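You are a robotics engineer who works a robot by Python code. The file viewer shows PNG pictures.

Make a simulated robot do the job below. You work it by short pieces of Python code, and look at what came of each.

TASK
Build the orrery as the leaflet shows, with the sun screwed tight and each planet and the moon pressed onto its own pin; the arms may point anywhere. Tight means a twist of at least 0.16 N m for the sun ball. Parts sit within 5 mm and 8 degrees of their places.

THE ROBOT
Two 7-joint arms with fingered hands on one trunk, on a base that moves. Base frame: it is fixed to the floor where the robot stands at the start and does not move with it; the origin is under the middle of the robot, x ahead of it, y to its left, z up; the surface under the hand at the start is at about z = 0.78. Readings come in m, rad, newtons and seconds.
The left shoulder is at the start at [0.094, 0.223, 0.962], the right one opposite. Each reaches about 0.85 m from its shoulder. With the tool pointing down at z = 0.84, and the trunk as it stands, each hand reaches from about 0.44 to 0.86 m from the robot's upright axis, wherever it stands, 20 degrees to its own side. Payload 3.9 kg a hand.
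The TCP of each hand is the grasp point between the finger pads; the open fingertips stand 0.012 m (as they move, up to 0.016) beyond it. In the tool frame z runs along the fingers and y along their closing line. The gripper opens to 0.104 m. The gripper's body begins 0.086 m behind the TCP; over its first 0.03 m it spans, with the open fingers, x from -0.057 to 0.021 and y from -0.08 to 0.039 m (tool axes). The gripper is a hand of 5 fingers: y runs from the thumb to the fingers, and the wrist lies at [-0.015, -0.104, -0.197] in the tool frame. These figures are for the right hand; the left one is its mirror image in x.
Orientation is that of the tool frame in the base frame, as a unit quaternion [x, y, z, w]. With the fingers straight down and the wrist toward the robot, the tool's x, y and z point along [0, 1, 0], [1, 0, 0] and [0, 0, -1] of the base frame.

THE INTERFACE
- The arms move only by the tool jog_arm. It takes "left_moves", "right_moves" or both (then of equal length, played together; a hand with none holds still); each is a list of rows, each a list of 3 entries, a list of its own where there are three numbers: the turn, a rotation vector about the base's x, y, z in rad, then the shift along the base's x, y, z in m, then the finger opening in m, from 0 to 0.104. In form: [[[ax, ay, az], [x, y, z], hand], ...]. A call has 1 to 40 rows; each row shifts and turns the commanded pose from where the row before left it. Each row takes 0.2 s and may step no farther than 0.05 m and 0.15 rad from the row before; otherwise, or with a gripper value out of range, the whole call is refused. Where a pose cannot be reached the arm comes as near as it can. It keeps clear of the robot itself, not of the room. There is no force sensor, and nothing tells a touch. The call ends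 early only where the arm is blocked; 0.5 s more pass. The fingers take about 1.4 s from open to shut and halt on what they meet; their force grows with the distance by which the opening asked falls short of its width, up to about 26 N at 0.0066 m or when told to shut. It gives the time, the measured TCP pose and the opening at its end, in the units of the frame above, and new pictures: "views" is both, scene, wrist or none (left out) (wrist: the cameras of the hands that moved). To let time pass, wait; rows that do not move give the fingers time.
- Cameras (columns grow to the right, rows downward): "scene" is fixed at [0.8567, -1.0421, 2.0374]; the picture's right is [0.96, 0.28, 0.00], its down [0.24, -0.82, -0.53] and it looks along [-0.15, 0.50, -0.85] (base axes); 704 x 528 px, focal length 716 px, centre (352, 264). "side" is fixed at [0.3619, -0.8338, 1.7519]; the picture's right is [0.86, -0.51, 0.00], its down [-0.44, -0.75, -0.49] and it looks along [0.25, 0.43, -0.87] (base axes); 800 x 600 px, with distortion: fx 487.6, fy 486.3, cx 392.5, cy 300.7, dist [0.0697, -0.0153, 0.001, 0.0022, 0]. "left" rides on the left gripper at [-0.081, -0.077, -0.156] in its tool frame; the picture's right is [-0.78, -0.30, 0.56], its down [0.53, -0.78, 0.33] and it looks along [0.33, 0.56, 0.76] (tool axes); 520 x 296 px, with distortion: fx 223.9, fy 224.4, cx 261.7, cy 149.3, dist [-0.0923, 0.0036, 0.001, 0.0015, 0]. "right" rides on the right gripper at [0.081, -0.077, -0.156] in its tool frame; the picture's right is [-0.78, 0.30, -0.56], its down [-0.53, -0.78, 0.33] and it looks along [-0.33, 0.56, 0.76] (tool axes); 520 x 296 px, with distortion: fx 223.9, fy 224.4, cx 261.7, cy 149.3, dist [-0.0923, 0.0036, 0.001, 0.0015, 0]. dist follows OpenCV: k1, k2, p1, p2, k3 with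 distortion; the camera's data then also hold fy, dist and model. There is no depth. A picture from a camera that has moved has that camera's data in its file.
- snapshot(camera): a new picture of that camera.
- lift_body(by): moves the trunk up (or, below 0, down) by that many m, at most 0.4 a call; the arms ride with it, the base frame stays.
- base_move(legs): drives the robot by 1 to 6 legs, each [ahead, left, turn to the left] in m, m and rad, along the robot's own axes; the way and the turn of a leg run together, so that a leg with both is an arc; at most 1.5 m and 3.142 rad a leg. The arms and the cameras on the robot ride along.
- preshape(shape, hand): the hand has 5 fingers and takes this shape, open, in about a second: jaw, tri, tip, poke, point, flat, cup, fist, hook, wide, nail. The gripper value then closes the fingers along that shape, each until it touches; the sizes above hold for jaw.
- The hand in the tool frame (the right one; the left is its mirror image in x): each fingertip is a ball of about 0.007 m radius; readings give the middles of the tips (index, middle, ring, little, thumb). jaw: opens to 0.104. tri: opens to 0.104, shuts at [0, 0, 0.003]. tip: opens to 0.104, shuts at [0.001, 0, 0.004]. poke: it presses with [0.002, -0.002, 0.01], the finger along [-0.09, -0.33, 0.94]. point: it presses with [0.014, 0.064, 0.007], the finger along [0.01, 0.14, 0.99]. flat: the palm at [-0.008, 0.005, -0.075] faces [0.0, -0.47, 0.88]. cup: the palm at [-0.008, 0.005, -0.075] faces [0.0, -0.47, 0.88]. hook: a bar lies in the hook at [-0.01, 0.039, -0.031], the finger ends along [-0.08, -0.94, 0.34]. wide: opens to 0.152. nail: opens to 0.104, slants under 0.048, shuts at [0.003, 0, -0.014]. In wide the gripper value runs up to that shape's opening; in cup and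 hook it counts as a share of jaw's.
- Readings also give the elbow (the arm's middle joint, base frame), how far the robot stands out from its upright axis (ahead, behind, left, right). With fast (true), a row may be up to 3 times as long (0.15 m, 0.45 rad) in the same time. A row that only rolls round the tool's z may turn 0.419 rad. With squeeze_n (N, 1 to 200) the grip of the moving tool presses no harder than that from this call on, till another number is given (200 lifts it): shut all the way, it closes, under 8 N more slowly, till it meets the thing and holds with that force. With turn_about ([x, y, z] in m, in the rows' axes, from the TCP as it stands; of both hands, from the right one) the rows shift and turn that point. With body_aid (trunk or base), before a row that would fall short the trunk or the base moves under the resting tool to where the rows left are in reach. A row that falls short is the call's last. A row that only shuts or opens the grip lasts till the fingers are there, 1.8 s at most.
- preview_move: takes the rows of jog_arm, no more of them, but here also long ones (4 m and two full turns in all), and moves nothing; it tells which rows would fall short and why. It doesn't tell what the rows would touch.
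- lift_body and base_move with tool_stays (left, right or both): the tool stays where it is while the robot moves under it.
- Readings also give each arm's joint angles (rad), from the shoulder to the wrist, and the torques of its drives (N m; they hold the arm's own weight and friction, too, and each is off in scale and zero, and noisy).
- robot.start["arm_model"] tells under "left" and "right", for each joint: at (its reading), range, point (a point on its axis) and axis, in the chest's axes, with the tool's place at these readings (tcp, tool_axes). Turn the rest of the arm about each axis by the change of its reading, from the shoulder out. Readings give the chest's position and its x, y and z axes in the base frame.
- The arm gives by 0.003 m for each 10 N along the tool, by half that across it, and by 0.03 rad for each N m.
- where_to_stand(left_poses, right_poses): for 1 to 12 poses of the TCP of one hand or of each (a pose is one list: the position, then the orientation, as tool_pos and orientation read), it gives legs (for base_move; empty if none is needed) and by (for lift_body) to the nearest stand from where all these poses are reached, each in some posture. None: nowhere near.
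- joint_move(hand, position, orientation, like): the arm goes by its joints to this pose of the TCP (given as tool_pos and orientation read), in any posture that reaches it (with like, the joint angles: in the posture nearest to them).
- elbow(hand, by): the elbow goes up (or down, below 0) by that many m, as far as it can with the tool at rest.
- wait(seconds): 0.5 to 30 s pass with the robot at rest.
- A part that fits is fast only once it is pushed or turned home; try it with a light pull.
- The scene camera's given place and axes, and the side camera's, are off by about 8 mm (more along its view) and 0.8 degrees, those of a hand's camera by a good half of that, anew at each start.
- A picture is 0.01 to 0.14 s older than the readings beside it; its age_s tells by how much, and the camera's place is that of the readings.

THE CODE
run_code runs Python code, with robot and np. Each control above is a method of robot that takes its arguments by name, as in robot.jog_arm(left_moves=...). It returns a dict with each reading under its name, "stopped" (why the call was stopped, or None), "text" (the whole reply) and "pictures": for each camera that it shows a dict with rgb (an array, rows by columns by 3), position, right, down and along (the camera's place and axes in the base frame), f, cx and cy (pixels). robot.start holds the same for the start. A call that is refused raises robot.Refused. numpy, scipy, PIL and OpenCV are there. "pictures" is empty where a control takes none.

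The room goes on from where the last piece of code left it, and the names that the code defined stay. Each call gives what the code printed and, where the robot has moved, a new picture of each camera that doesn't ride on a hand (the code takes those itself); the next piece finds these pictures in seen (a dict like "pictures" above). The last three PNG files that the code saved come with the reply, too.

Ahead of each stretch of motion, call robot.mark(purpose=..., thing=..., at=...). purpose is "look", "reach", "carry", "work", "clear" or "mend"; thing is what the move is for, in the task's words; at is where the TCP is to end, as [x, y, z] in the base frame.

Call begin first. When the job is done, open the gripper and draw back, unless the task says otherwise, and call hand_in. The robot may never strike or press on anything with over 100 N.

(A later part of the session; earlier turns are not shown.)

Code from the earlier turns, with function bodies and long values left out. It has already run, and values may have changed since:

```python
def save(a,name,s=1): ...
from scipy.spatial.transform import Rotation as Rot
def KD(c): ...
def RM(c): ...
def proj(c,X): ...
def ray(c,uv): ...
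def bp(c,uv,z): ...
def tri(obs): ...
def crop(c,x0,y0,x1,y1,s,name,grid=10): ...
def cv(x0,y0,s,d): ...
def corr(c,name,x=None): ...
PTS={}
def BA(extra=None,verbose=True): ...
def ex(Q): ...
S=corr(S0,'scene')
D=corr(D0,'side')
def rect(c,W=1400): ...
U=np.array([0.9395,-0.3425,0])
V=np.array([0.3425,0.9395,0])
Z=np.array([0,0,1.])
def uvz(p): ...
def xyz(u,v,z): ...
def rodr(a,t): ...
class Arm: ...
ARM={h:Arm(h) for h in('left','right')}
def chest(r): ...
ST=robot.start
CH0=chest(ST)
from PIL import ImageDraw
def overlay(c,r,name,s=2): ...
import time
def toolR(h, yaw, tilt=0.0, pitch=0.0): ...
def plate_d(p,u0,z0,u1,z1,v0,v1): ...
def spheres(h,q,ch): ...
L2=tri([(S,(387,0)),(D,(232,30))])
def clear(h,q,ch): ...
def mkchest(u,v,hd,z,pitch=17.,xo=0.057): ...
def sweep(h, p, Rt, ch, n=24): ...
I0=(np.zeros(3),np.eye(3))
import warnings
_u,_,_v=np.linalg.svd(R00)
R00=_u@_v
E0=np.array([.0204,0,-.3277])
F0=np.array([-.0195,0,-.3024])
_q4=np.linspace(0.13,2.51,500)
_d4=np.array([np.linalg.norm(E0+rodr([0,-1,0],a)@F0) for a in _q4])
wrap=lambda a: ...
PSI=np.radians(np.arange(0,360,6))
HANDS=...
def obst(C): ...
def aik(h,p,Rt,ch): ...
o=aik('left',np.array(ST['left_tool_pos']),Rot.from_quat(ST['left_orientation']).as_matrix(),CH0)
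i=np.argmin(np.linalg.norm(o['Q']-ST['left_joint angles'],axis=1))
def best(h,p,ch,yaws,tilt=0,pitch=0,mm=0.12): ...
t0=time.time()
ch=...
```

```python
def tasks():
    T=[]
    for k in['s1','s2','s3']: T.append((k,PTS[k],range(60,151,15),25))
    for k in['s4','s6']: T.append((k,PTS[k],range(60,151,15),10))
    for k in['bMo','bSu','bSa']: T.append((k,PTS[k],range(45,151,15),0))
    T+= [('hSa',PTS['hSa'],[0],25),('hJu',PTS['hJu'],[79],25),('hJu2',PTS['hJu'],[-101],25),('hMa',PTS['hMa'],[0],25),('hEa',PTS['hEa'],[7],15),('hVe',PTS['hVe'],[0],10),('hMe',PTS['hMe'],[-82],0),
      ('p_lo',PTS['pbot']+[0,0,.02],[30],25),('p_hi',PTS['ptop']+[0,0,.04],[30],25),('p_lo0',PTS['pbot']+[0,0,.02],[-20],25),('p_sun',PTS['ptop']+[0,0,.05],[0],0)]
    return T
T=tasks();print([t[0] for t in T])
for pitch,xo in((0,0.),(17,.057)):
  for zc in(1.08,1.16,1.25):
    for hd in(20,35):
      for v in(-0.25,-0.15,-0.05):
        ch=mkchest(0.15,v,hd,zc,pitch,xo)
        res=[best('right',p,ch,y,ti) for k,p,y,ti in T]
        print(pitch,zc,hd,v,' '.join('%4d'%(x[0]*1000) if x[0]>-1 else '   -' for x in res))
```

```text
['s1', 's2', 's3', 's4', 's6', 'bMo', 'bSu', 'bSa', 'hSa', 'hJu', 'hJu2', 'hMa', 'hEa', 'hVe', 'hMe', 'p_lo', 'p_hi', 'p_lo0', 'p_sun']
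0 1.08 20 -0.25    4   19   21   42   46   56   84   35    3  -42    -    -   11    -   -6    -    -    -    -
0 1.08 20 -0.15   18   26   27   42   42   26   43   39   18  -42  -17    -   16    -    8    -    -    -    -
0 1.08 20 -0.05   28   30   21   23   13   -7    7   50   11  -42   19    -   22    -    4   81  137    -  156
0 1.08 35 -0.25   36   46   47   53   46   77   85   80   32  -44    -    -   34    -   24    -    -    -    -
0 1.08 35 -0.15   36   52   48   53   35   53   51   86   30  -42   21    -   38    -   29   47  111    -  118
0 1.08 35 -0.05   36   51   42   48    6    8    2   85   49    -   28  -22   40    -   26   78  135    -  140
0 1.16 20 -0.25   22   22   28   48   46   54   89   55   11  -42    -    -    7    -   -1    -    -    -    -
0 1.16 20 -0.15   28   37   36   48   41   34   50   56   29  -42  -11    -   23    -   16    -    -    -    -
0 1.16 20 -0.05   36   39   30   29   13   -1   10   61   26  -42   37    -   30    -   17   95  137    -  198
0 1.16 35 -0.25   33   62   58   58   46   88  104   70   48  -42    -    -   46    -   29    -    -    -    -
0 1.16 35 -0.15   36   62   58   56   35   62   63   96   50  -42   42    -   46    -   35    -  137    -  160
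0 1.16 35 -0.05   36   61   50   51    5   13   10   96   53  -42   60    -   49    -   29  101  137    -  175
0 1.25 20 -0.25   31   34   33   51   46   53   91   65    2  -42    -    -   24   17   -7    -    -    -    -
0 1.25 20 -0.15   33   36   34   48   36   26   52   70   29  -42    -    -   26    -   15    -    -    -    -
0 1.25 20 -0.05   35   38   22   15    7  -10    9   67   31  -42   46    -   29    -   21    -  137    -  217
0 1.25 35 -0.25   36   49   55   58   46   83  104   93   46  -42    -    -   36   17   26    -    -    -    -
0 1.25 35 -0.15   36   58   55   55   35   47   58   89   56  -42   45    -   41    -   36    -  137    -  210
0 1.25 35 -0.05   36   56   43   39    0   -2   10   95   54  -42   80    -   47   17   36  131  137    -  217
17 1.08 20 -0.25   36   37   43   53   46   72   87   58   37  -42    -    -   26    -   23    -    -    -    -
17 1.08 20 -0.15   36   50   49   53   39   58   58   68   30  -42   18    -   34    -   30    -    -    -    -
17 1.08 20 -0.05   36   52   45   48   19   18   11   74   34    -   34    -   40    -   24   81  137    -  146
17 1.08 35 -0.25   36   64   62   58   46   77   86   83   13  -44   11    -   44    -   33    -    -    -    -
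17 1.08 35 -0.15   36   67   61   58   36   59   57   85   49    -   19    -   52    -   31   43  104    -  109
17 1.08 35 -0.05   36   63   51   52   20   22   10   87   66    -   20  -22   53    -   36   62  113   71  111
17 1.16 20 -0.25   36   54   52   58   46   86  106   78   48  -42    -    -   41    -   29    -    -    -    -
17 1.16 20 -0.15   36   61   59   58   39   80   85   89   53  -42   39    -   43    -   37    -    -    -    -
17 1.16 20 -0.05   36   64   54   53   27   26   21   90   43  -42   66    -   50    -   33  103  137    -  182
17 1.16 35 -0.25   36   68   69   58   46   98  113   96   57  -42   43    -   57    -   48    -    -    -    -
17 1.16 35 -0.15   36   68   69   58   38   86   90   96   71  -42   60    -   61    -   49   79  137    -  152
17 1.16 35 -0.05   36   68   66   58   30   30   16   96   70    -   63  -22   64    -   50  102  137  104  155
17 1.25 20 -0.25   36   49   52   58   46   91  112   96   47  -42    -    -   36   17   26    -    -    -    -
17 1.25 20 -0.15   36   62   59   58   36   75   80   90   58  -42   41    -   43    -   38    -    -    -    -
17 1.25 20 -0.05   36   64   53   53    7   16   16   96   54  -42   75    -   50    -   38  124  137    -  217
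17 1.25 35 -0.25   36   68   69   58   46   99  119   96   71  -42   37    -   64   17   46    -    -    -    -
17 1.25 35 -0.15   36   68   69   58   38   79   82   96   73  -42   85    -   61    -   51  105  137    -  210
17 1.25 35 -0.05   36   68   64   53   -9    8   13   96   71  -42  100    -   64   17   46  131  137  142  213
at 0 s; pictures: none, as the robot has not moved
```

```python
def toolR(h,yaw,tilt=0.,pitch=0.):
    a=np.radians(yaw);y=np.cos(a)*U+np.sin(a)*V;y/=np.linalg.norm(y);z=-Z;x=np.cross(y,z)
    R=np.c_[x,y,z];sg=1 if h=='right' else -1
    return R@Rot.from_euler('y',sg*np.radians(tilt)).as_matrix()@Rot.from_euler('x',np.radians(pitch)).as_matrix()
print(toolR('right',20,30))
T=tasks();print([t[0] for t in T])
TLf=[('dial',PTS['dial'],range(-90,61,15),25),('hMa',PTS['hMa'],[0],0),('hJu',PTS['hJu'],[-101],25),('plo',PTS['pbot']+[0,0,.02],range(-90,61,15),25),('hold',PTS['pbot']-U*.05,range(-90,61,15),0)]
for pitch,xo in((0,0.),(17,.057)):
  for zc in(1.08,1.16,1.25):
    for hd in(20,35):
      for v in(-0.2,-0.12,-0.05):
        ch=mkchest(0.15,v,hd,zc,pitch,xo)
        res=[best('right',p,ch,y,ti) for k,p,y,ti in T];rl=[best('left',p,ch,y,ti) for k,p,y,ti in TLf]
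        print(pitch,zc,hd,v,' '.join('%4d'%(x[0]*1000) if x[0]>-1 else '   -' for x in res),'|',' '.join('%4d'%(x[0]*1000) if x[0]>-1 else '   -' for x in rl))
```

```text
[[ 0.0004  1.      0.0003]
 [ 0.866  -0.0005  0.5   ]
 [ 0.5     0.     -0.866 ]]
['s1', 's2', 's3', 's4', 's6', 'bMo', 'bSu', 'bSa', 'hSa', 'hJu', 'hJu2', 'hMa', 'hEa', 'hVe', 'hMe', 'p_lo', 'p_hi', 'p_lo0', 'p_sun']
0 1.08 20 -0.2   19   22   31   43   54   38   66   33   -1    7   -1    -   22    -    3    -    -    -    - |   85  -23    -  159  174
0 1.08 20 -0.12   28   31   31   39   30   17   35   43   -3    2   47   -8   24    -    9    4  117   44    - |   27  -23    -  146  149
0 1.08 20 -0.05   32   30   28   25    8   -7    7   50    9   -7   59   44   18    -    4   30  140   71  156 |   27  -23    -   93   92
0 1.08 35 -0.2   64   71   74   72   48   68   73   80   36   21   32   28   45    -   29   14  103   24    - |  101  -23    -  145  162
0 1.08 35 -0.12   64   73   74   68   38   42   35   85   37   32   53   44   44    -   28   39  110   54  125 |   85  -23    -  102  112
0 1.08 35 -0.05   64   68   69   59   29    8    2   85   42   29   47   44   39    -   26   49  104   67  140 |   61  -23    -   59   63
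0 1.16 20 -0.2   37   36   41   53   49   45   66   57   20   16    0    -   29    -    9    -    -    -    - |   98  -23    -  159  181
0 1.16 20 -0.12   36   41   38   48   29   25   39   57    8   17   45    -   32    -   17   21  151   44    - |   85  -23    -  141  165
0 1.16 20 -0.05   41   37   34   32    4   -1   10   61   19    6   56   44   26    -   17   50  172   94  198 |   61  -23    -  104  102
0 1.16 35 -0.2   62   70   75   76   53   81   89   84   30   37   35   26   55    -   33   27  142   46    - |  101  -23    -  143  166
0 1.16 35 -0.12   69   79   73   76   45   50   45   96   34   32   55   44   53    -   34   66  157   84  172 |  101  -23    -  110  119
0 1.16 35 -0.05   73   72   66   64   29   13   10   96   48   30   66   44   46    -   29   82  152   87  175 |  101  -23    -   67   73
0 1.25 20 -0.2   46   43   44   53   43   40   69   68   25   14    -    -   28    -    8    -    -    -    - |  101  -23    -  158  179
0 1.25 20 -0.12   43   42   38   42   18   16   41   68   20   20   57    -   27   14   18    -  171    -    - |  101  -23    -  141  163
0 1.25 20 -0.05   38   37   32    5    -  -10    9   67   16   18   67   44   18   14   21   63  188   98  217 |  101  -23    -  107  119
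0 1.25 35 -0.2   64   77   79   76   51   72   84   89   45   37   48    -   50   14   33    -  174    -    - |  101  -23    -    -    -
0 1.25 35 -0.12   65   73   73   69   36   30   42   93   36   37   67   44   48   14   37   76  195   97  217 |  101  -23    -  110  122
0 1.25 35 -0.05   64   66   63   52    -   -2   10   95   40   35   78   44   36   14   36   96  195  120  217 |  101  -23    -   76   82
17 1.08 20 -0.2   48   57   58   66   54   67   76   62   29   33   -3    -   44    -   29    8   96    -    - |   27  -23  128  159  170
17 1.08 20 -0.12   55   60   59   62   44   48   44   73   27   26   66  -18   45    -   30   37  115   59   95 |   -4  -23  105  137  150
17 1.08 20 -0.05   56   61   60   59   29   18   11   74   33   23   67   44   43    -   24   51  120   78  146 |  -27  -23   63   83   81
17 1.08 35 -0.2   73   76   74   76   53   69   74   83   48   37   49   28   59    -   19   21   88   40   97 |   85  -23    -  147  157
17 1.08 35 -0.12   73   74   68   70   45   50   45   86   52   37   38   44   55    -   40   33   89   41  110 |   27  -23    -   81  103
17 1.08 35 -0.05   70   67   65   61   29   22   10   87   58   37   39   44   48    -   36   30   84   51  111 |   27  -23    -   57   59
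17 1.16 20 -0.2   67   78   81   76   53   86  101   85   38   37    0    -   55    -   34   18  143    -    - |   85  -23  128  159  175
17 1.16 20 -0.12   68   79   83   76   46   71   68   89   39   37   67   -3   56    -   37   65  160   76  151 |   27  -23  125  147  153
17 1.16 20 -0.05   73   78   81   71   32   26   21   90   44   33   71   44   51    -   33   77  162   98  182 |   -4  -23   71  103  101
17 1.16 35 -0.2   73   88  103   76   59   93  106   96   60   37   56   32   71    -   50   63  138   61  142 |   98  -23    -  144  164
17 1.16 35 -0.12   73   88  103   76   53   78   72   96   66   37   71   44   69    -   48   76  139   81  156 |   85  -23    -   99  114
17 1.16 35 -0.05   73   88   98   76   37   30   16   96   69   37   59   44   64    -   50   71  134   92  155 |  101  -23    -   56   57
17 1.25 20 -0.2   64   77   80   76   53   85  101   93   50   37   -1    -   53    -   34    -  171    -    - |  101  -23    -  158  180
17 1.25 20 -0.12   70   77   80   76   45   56   53   90   36   37   64    -   56    -   38   67  195   88  197 |  101  -23    -  140  167
17 1.25 20 -0.05   71   77   80   65   29   16   16   96   43   35   66   44   49   14   38   91  206  117  217 |  101  -23    -  108  111
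17 1.25 35 -0.2   73   88   98   76   58   95  112   96   60   37   66   38   71   14   49   81  189   88  200 |  101  -23    -  142  167
17 1.25 35 -0.12   73   88   97   76   45   71   53   96   53   37   79   44   70   14   49  110  198  123  210 |  101  -23    -  108  116
17 1.25 35 -0.05   73   88   89   68    -    8   13   96   67   37   92   44   61   14   46  114  193  123  213 |  101  -23    -   65   71
at 0 s; pictures: none, as the robot has not moved
```

```python
LOG=[]
def show(r,hs=('left','right')):
    global ST
    ST=r;LOG.append({k:v for k,v in r.items() if k!='pictures'})
    print('clock',r['clock'],'stopped',r['stopped'])
    for h in hs: print(h,'uvz',uvz(r[h+'_tool_pos']),'w',r[h+'_width'],'q',np.round(r[h+'_joint angles'],2),'el',uvz(r[h+'_elbow']),'clr %.3f'%clear(h,np.array(r[h+'_joint angles']),chest(r)))
def snap(c):
    p=robot.snapshot(camera=c)['pictures'][c];return p
robot.mark(purpose='reach',thing='dial',at=[0.439,-0.007,0.80])
r=robot.lift_body(by=0.23);show(r);print(r['text'])
P1={c:snap(c) for c in['left','right']}
save(P1['left']['rgb'],'l.png',2.5);save(P1['right']['rgb'],'r.png',2.5)
```

```text
clock 3.4 stopped None
left uvz [0.4901 0.1174 1.3136] w 0.1035 q [ 1.85 -0.09 -0.88  1.16  0.87 -2.    0.95] el [0.2449 0.2818 1.3127] clr 0.290
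right uvz [ 0.459  -0.2371  1.2853] w 0.1037 q [ 0.3   2.08  0.29  1.92  1.98 -1.31  0.46] el [ 0.1629 -0.4789  1.3792] clr 0.271
clock: 3.4
left_tool_pos: [0.5007, -0.0576, 1.3136]
left_orientation: [0.707, 0.707, 0.0, 0.0]
left_width: 0.1035
left_shape: jaw
left_fingertips: [[-0.0061, 0.0576, 0.0033], [0.0111, 0.0591, 0.0044], [0.0271, 0.0602, -0.0009], [0.0431, 0.0567, -0.0188], [-0.0007, -0.0585, 0.0026]]
left_joint angles: [1.854, -0.087, -0.878, 1.159, 0.871, -2.002, 0.951]
left_joint torques: [14.38, 1.96, 4.17, 1.05, -0.54, 0.48, 0.05]
left_elbow: [0.3266, 0.1809, 1.3127]
right_tool_pos: [0.35, -0.38, 1.2853]
right_orientation: [0.706, 0.708, -0.001, -0.001]
right_width: 0.1037
right_shape: jaw
right_fingertips: [[0.006, 0.0582, 0.0035], [-0.011, 0.0592, 0.0041], [-0.0283, 0.0586, -0.0003], [-0.0426, 0.0571, -0.0198], [0.0009, -0.0599, 0.002]]
right_joint angles: [0.298, 2.075, 0.288, 1.925, 1.981, -1.312, 0.464]
right_joint torques: [3.75, 8.26, 8.7, -3.52, -0.36, 0.7, -0.05]
right_elbow: [-0.011, -0.5057, 1.3792]
trunk travel left (down, up): [-0.33, 0.061]
robot x, y, heading: [-0.0003, 0.0017, 0.001]
stands out: [0.577, 0.349, 0.281, 0.588]
chest position: [-0.0248, -0.002, 1.2145]
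chest axes: [[0.9999, 0.0001, -0.0159], [0.0, 1.0, 0.0021], [0.0159, -0.0021, 0.9999]]
at 3 s; pictures: scene, side, l.png, r.png
```

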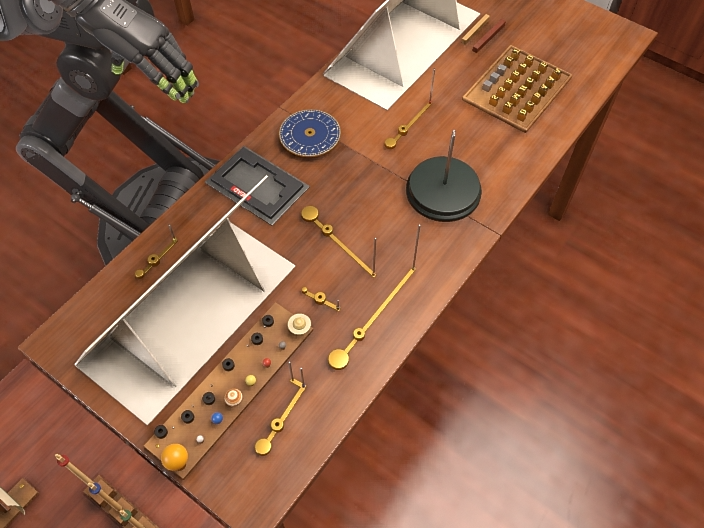

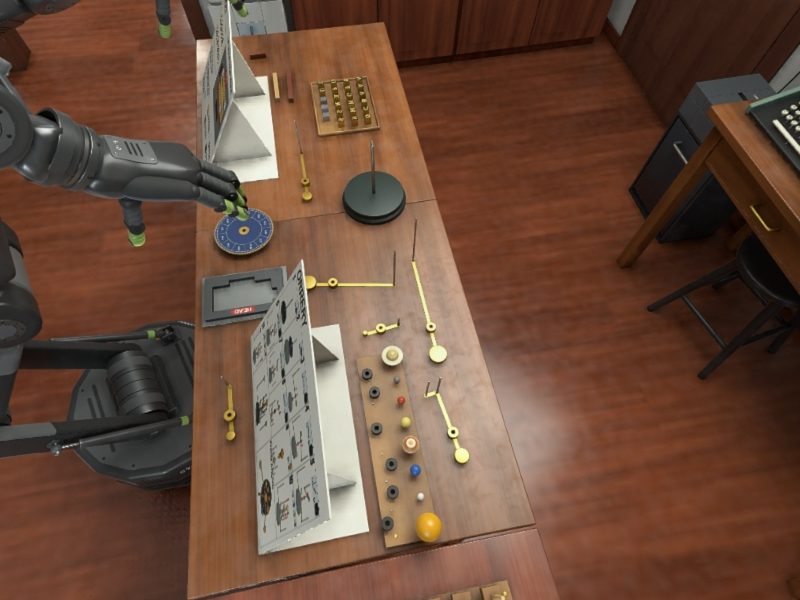

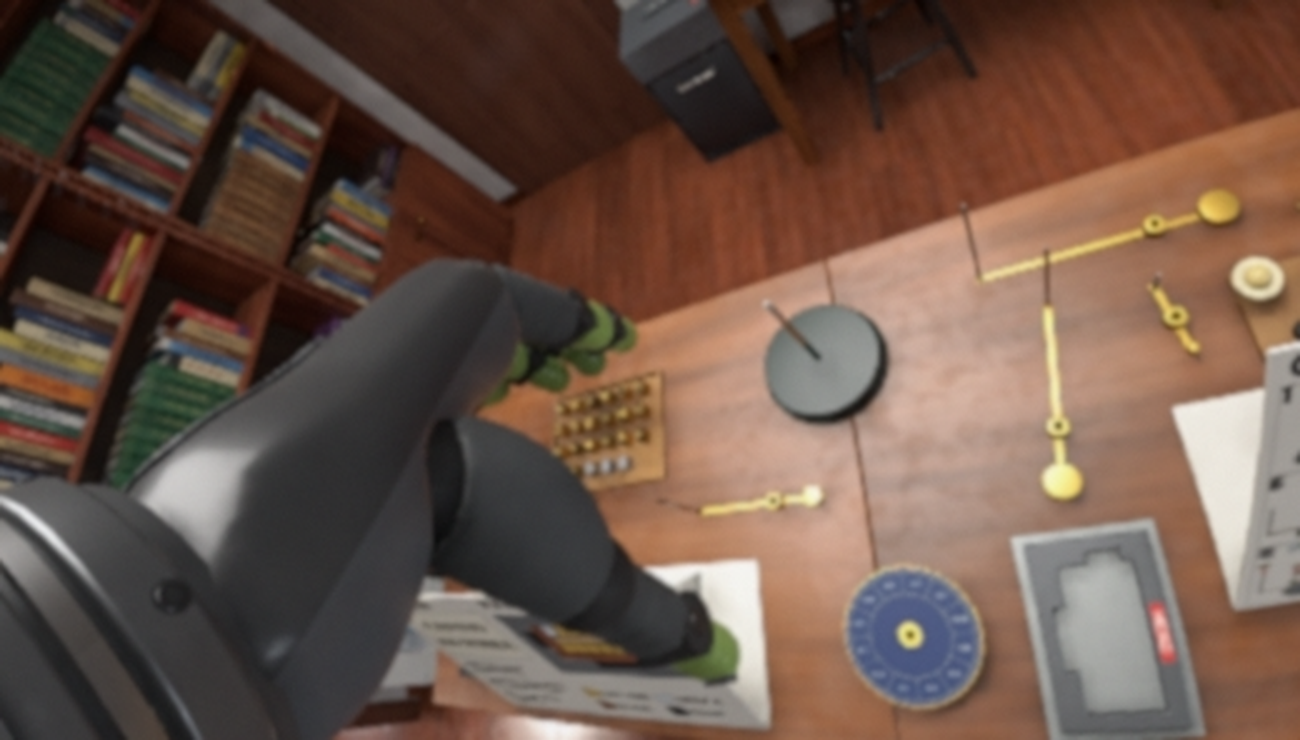

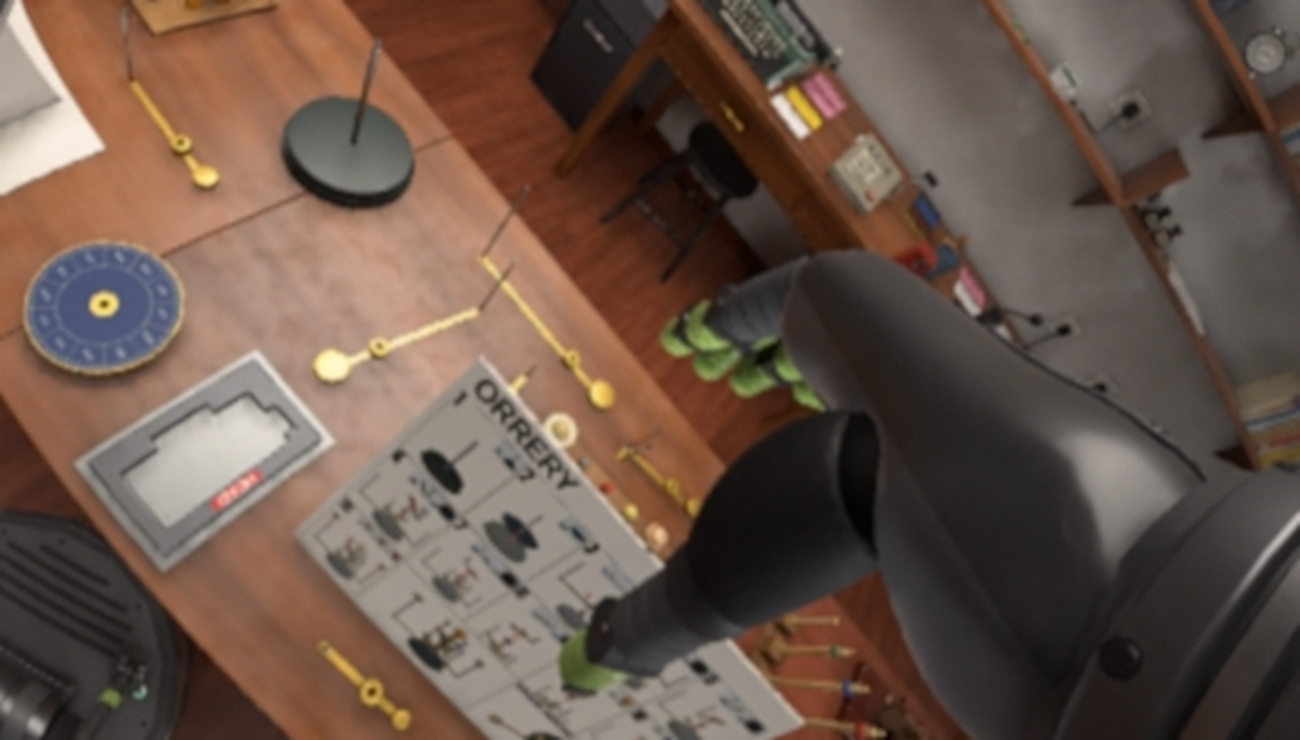

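```python
S1=corr(seen['scene'],'scene');D1=corr(seen['side'],'side')
im=crop(S1,0,0,240,260,5,None,grid=20);d=ImageDraw.Draw(im)
def pl(pts,col):
    uv=(proj(S1,pts)+.5)*5;d.line([tuple(x) for x in uv],fill=col,width=1)
for z,col in((0.78,(255,0,0)),(0.9,(0,255,0))):
    for x in(-.025,.05,.1): pl([[x,-.1,z],[x,.1,z]],col)
    pl([[-.025,-.1,z],[.1,-.1,z]],col);pl([[-.025,.1,z],[.1,.1,z]],col)
im.save('a.png')
def by(c,uv,y):
    dd=ray(c,uv);return c['position']+dd*(y-c['position'][1])/dd[1]
for y in(-.06,-.09,-.12):print(y,by(S1,(77,74),y),by(S1,(33,150),y))
print(tri([(S1,(77,74)),(D1,(22,322))]))
crop(D1,0,200,240,520,4,'b.png',grid=20)
```

```text
-0.06 [-0.0964 -0.06    0.8731] [-0.3589 -0.06    0.5209]
-0.09 [-0.0674 -0.09    0.9086] [-0.3219 -0.09    0.5672]
-0.12 [-0.0385 -0.12    0.9441] [-0.2849 -0.12    0.6134]
(array([ 0.0547, -0.2208,  1.0538]), [array([-0.4,  3.3]), array([-2.5, -3.4])])
at 3 s; pictures: a.png, b.png
```

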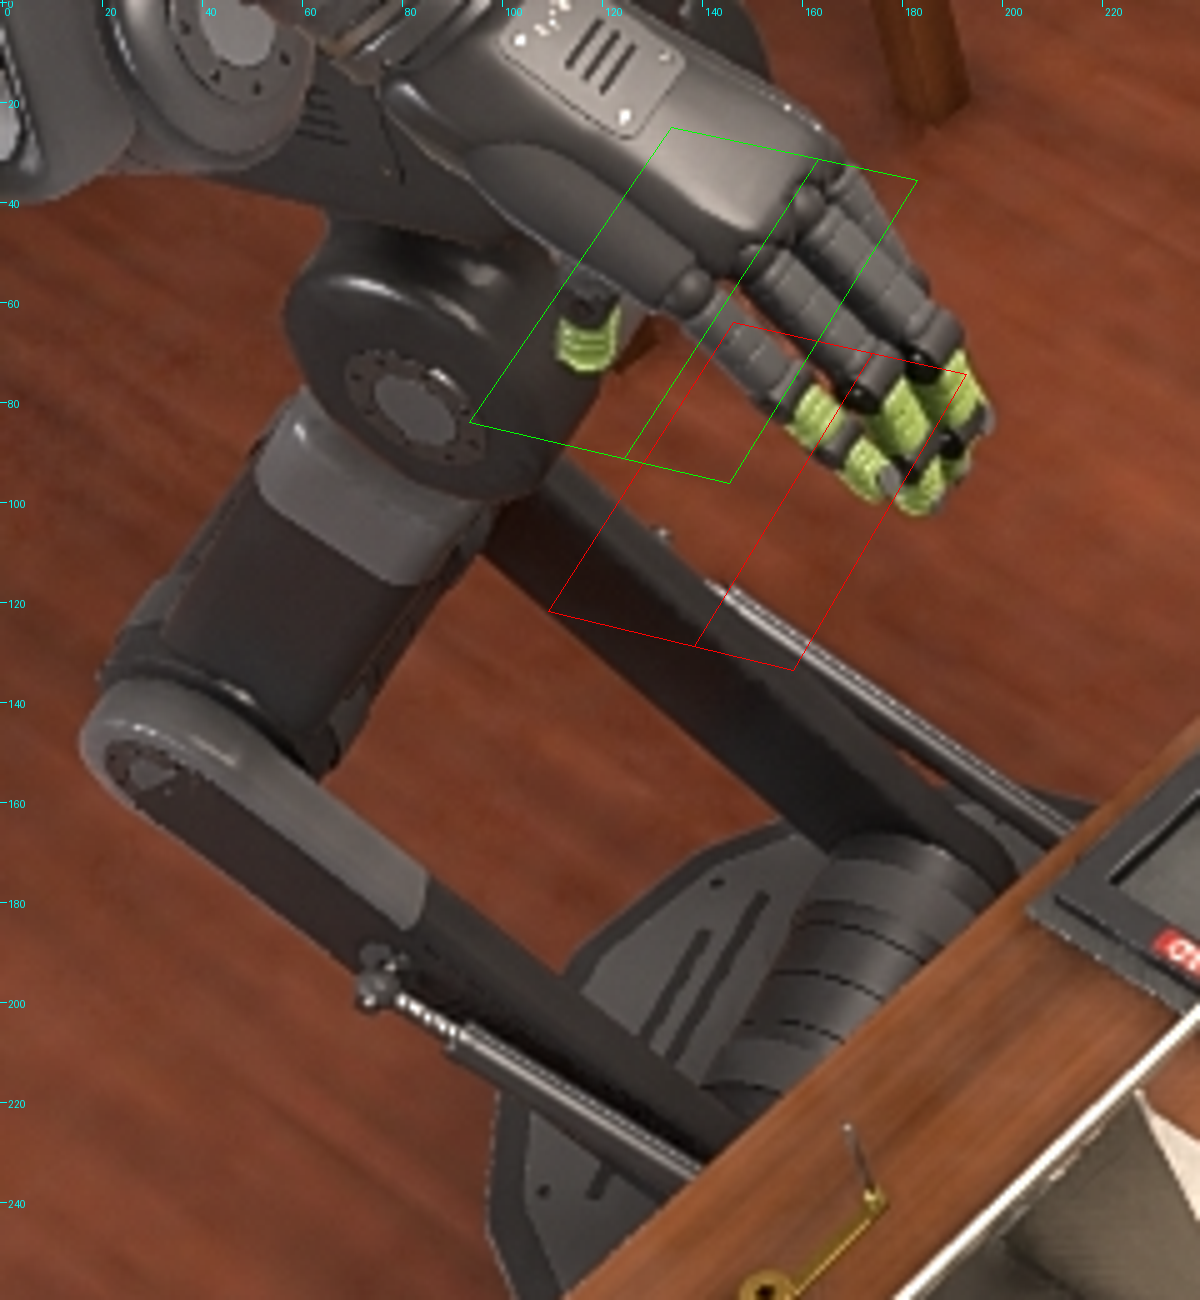

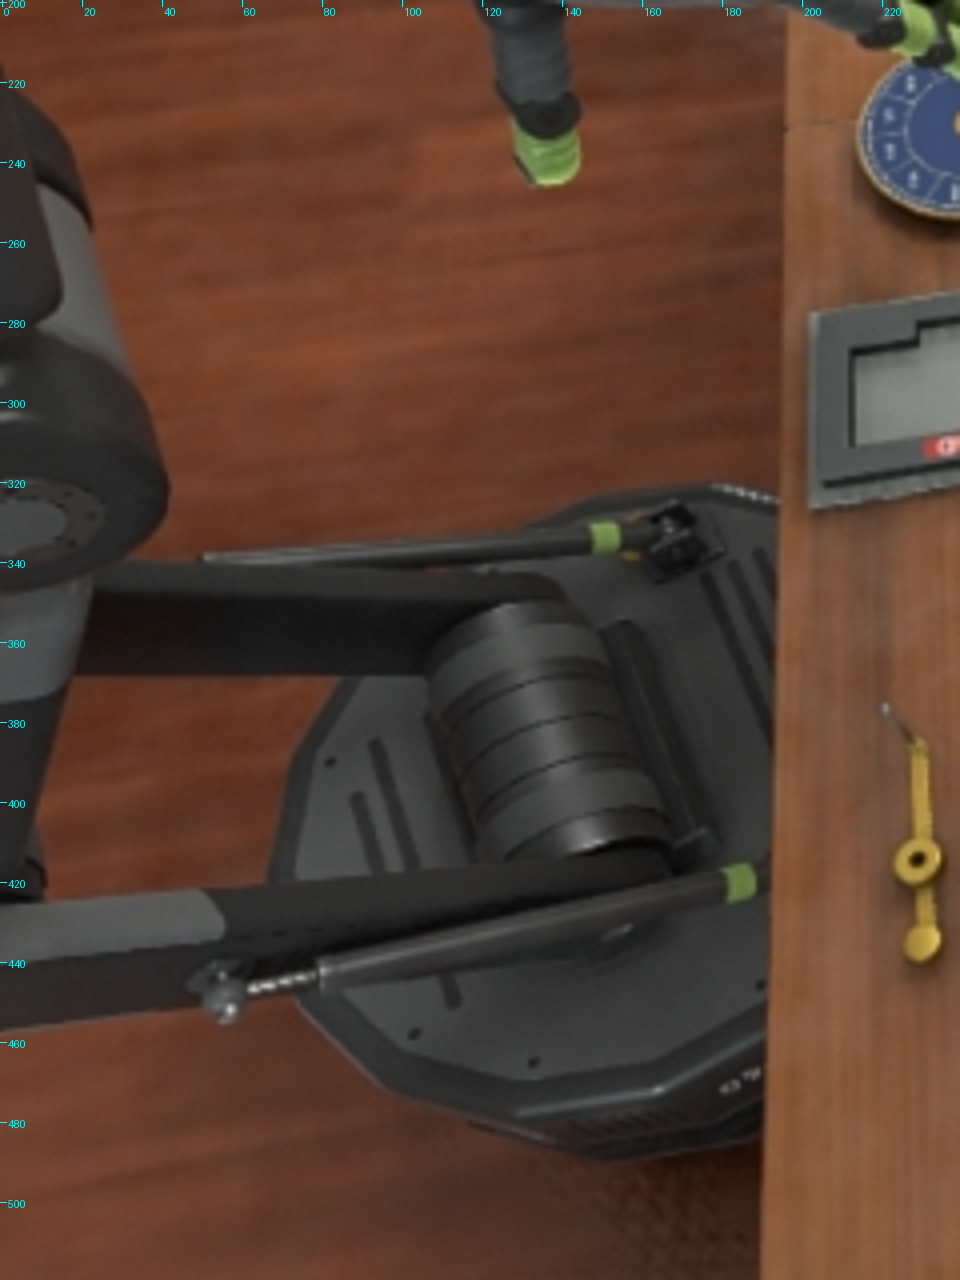

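```python
print(tri([(S1,(82.5,83)),(D1,(2,330))]))
def selfd(C,ch):
    c=(C-ch[0])@ch[1]
    box=np.linalg.norm(np.maximum(0,np.abs(c-[0,0,-.1])-[.11,.14,.17]),axis=-1)
    head=np.linalg.norm(c-[.03,0,.27],axis=-1)-.13
    hip=np.linalg.norm(c-[-.015,0,-.33],axis=-1)-.12
    return np.minimum(np.minimum(box,head),hip)
_aik=aik
def aik2(h,p,Rt,ch):
    o=_aik(h,p,Rt,ch)
    if o is None: return None
    s=1 if h=='left' else -1
    w=p+Rt@np.array([.015*s,-.104,-.197]);EL=o['EL']
    C=EL[:,None]+np.linspace(0,1,6)[None,:,None]*(w-EL)[:,None]
    sd=np.minimum((selfd(C,ch)-.055).min(1),(selfd(p+(HANDS[:,:3]*[-s,1,1])@Rt.T,ch)-HANDS[:,3]).min())
    o['sd']=sd;o['m']=np.where(sd>0.01,o['m'],-1)
    return o
aik=aik2
T=tasks();T=[t if t[0]!='hVe' else ('hVe',PTS['hVe'],[-40,-20,0,20,40],0) for t in T]
T.append(('dial',PTS['dial'],range(-30,91,15),25))
print([t[0] for t in T])
for u in(0.17,0.21):
    for hd in(20,30,40,50):
      for v in(-0.2,-0.14,-0.08):
        ch=mkchest(u,v,hd,1.2145,0.9,-.025)
        res=[best('right',p,ch,y,ti) for k,p,y,ti in T];rl=[best('left',p,ch,y,ti) for k,p,y,ti in TLf]
        print(u,hd,v,' '.join('%4d'%(x[0]*1000) if x[0]>-1 else '   -' for x in res),'|',' '.join('%4d'%(x[0]*1000) if x[0]>-1 else '   -' for x in rl))
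```

```text
(array([-0.0328, -0.1197,  0.9233]), [array([ 0.1, -1.3]), array([1.1, 1.3])])
['s1', 's2', 's3', 's4', 's6', 'bMo', 'bSu', 'bSa', 'hSa', 'hJu', 'hJu2', 'hMa', 'hEa', 'hVe', 'hMe', 'p_lo', 'p_hi', 'p_lo0', 'p_sun', 'dial']
0.17 20 -0.2   42   40   42   53   47   46   72   63   23   13    -    -   31    -    6    -    -    -    -   66 |  101  -23    -  159  180
0.17 20 -0.14   40   38   37   47   32   26   49   63   18   17   44    -   32    -   14    -  151    -    -   67 |  101  -23    -  147  177
0.17 20 -0.08   39   36   37   37   18    6   24   60   13   15   50   44   26    -   19   45  173   83  188   73 |  101  -23    -  124  147
0.17 30 -0.2   59   66   64   75   53   71   83   83   40   34   39    -   46    -   25    -  144    -    -   70 |  101  -23    -  150  181
0.17 30 -0.14   59   63   63   71   45   50   59   83   32   35   49   44   47    -   30   40  170   64    -  110 |  101  -23    -  136  155
0.17 30 -0.08   64   63   64   63   29   22   31   85   28   31   58   44   44    -   31   67  183  100  207  115 |  101  -23    -  114  122
0.17 40 -0.2   64   78   82   76   53   90  105   89   47   37   48    -   61    -   38   37  173    -    -  103 |  101  -23    -    -    -
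0.17 40 -0.14   70   84   82   76   50   65   66   95   36   37   62   44   61    -   41   75  177   88  190  140 |  101  -23    -    -  118
0.17 40 -0.08   73   83   78   74   32   28   33   96   41   37   73   44   58   11   39   92  179  102  199  137 |  101  -23    -   86   90
0.17 50 -0.2   73   88   97   76   57   94  113   96   50   37   54   44   72    -   48   75  172   85  176  130 |  101    -    -    -    -
0.17 50 -0.14   73   88   99   76   53   83   92   96   48   37   80   44   70    -   48   96  165  104  184  139 |  101  -23    -    -    -
0.17 50 -0.08   73   88  101   76   40   42   31   96   65   37   90   44   66   12   64  104  182  112  187  136 |  101  -23    -    -    -
0.21 20 -0.2   61   66   66   76   57   80   97   89   42   35    -    -   45    -   25    -    -    -    -   25 |  101  -23    -  159  179
0.21 20 -0.14   61   67   71   75   49   68   74   83   35   37   39    -   49    -   32   29  170    -    -   41 |  101  -23    -  151  181
0.21 20 -0.08   64   69   68   69   37   37   38   87   30   33   63   20   50    -   33   67  186   88  198   72 |   98  -23    -  136  146
0.21 30 -0.2   66   79   87   76   61   93  113   96   58   37   35    -   62    -   40    -  169    -    -   44 |  101  -23    -  158  178
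0.21 30 -0.14   73   86   89   76   53   85   97   92   41   37   51   20   65    -   43   67  185   81  184   69 |  101  -23    -  145  166
0.21 30 -0.08   73   86   91   76   45   57   53   96   45   37   78   44   63    -   44   88  182  103  205   93 |  101  -23    -  120  132
0.21 40 -0.2   73   88   97   76   61   99  119   96   64   37   51    -   75    -   51   71  170   62  164   87 |  101  -23    -  148  175
0.21 40 -0.14   73   88   95   76   58   96  108   96   51   37   70   44   76    -   53   98  175  101  187  100 |  101  -23    -  131  143
0.21 40 -0.08   73   88   92   76   45   69   73   96   59   37   83   44   74   12   51  107  168  113  190  120 |  101  -23    -  104  112
0.21 50 -0.2   73   88  112   76   61   99  119   96   66   37   72   44   83    -   59   96  161   89  171  110 |  101  -23    -    -    -
0.21 50 -0.14   73   88  112   76   61   99  113   96   77   37   91   44   83    -   59  104  161  104  175  128 |  101  -23    -    -  109
0.21 50 -0.08   73   88  112   76   53   84   87   96   79   37   90   44   81   11   57  107  166  111  176  135 |  101  -23    -    -   72
at 3 s; pictures: none, as the robot has not moved
```

```python
for (u,v,hd) in[(0.21,-0.11,40),(0.2,-0.10,40),(0.2,-0.10,45)]:
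  ch=mkchest(u,v,hd,1.2145,0.9,-.025)
  print(u,v,hd,uvz(ch[0]+ch[1]@ARM['right'].p[1]))
  for ti in(0,12,25):
    print(ti,[(y,)+(lambda b:(round(b[0],3),))(best('right',PTS['hVe'],ch,[y],ti)) for y in(-30,0,15,30,45)], best('right',PTS['hVe'],ch,[0,15,30],ti)[2])
  res=[best('right',p,ch,y,ti) for k,p,y,ti in T]
  for t,x in zip(T,res): 
    if (u,v,hd)==(0.2,-0.10,40): print(t[0],round(x[0],3),x[1],None if x[2] is None else x[2].round(2))
```

```text
0.21 -0.11 40 [ 0.3623 -0.2708  1.2146]
0 [(-30, -1), (0, -1), (15, -1), (30, -1), (45, -1)] None
12 [(-30, -1), (0, -1), (15, 0.008), (30, 0.004), (45, 0.001)] [-0.4082  1.2594 -1.7017  2.3736 -1.1883 -1.5429  2.4838]
25 [(-30, -1), (0, 0.01), (15, 0.001), (30, -0.005), (45, -0.01)] [-0.4356  1.2072 -1.7183  2.2758 -1.2828 -1.6166  2.8701]
0.2 -0.1 40 [ 0.3523 -0.2608  1.2146]
0 [(-30, -1), (0, -1), (15, -1), (30, -1), (45, -1)] None
12 [(-30, -1), (0, 0.014), (15, 0.008), (30, 0.004), (45, 0.001)] [-0.516   1.2076 -1.5698  2.3876 -1.0943 -1.6622  2.6116]
25 [(-30, 0.03), (0, 0.01), (15, 0.001), (30, -0.005), (45, -1)] [-0.8337  1.241  -1.2646  2.2695 -1.3329 -1.4638  2.8806]
s1 0.074 90 [ 1.47  0.35  2.3   1.54 -1.61 -1.63 -2.66]
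s2 0.089 105 [ 1.54  0.5   2.39  1.39 -1.94 -1.51 -2.73]
s3 0.094 150 [ 1.57  0.45  2.42  1.39  0.71  1.26 -0.  ]
s4 0.077 120 [ 1.45  0.78  2.32  1.22  1.14  1.54 -0.08]
s6 0.047 105 [1.16 1.04 2.42 0.95 1.29 1.7  0.04]
bMo 0.069 90 [1.4  1.09 2.44 1.02 1.38 1.57 0.19]
bSu 0.071 150 [ 1.13  1.52 -2.19  0.66 -0.58  1.62  0.04]
bSa 0.096 120 [ 1.61  0.28  2.29  1.56  1.49  1.49 -0.06]
hSa 0.053 0 [ 1.56  0.15  2.43  1.77 -0.51 -1.15 -1.69]
hJu 0.037 79 [ 1.46  1.09 -2.28  1.79  2.57 -0.25 -0.89]
hJu2 0.085 -101 [ 1.58  0.19 -2.44  1.64  1.69 -1.45 -2.28]
hMa 0.045 0 [ 1.54 -0.16 -2.43  1.3   0.85 -1.    2.87]
hEa 0.072 7 [ 1.63  0.81  2.42  1.51 -1.01 -1.13 -2.02]
hVe -1 None None
hMe 0.05 -82 [ 1.62  0.82 -2.41  1.78 -1.74  1.42  0.01]
p_lo 0.102 30 [ 1.61  0.43 -2.38  1.32  0.58 -0.31  2.24]
p_hi 0.176 30 [ 2.06  0.5  -2.41  1.56  1.33 -0.41  1.65]
p_lo0 0.109 -20 [ 1.62  0.15 -2.41  1.31  0.95 -1.02  2.82]
p_sun 0.193 0 [ 2.07  0.11 -2.41  1.29  1.62 -1.11  1.79]
dial 0.12 0 [ 1.49 -0.23 -2.39  1.92 -2.41  1.54  0.21]
0.2 -0.1 45 [ 0.3657 -0.2469  1.2146]
0 [(-30, -1), (0, -1), (15, -1), (30, -1), (45, 0.011)] None
12 [(-30, -1), (0, 0.014), (15, 0.008), (30, 0.004), (45, 0.001)] [-0.7099  1.1439 -1.4249  2.3509 -1.1414 -1.683   2.65  ]
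25 [(-30, -1), (0, 0.01), (15, 0.001), (30, -0.005), (45, -0.01)] [-0.7448  1.1822 -1.4351  2.229   1.8056  1.5929 -0.2039]
at 3 s; pictures: none, as the robot has not moved
```

```python
def drive(u,v,hd):
    x,y,th=ST['robot x, y, heading'];tg=xyz(u,v,0)[:2];th1=np.arctan2(U[1],U[0])+np.radians(hd);dt=th1-th
    a=-(th+dt/2);d=np.array([[np.cos(a),-np.sin(a)],[np.sin(a),np.cos(a)]])@(tg-[x,y])/np.sinc(dt/2/np.pi)
    return [[float(d[0]),float(d[1]),float(dt)]]
legs=drive(0.205,-0.105,40);print(legs)
r=robot.base_move(legs=legs);show(r);print(r['robot x, y, heading'],r['chest position'],uvz(np.r_[r['robot x, y, heading'][:2],0]))
P2={c:snap(c) for c in['left','right']}
save(P2['left']['rgb'],'l.png',2.5);save(P2['right']['rgb'],'r.png',2.5)
```

```text
[[0.1255169683938336, -0.19623662007023643, 0.347549043754569]]
clock 5.9 stopped None
left uvz [0.6239 0.1766 1.3125] w 0.1035 q [ 1.85 -0.09 -0.88  1.16  0.87 -2.    0.95] el [0.3369 0.2408 1.3135] clr 0.247
right uvz [ 0.7182 -0.1661  1.2858] w 0.1037 q [ 0.3   2.08  0.29  1.92  1.98 -1.31  0.46] el [ 0.5228 -0.4985  1.3765] clr 0.208
[0.1593, -0.1689, 0.357] [0.1348, -0.1801, 1.2151] [ 0.2075 -0.1041  0.    ]
at 6 s; pictures: scene, side, l.png, r.png
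```

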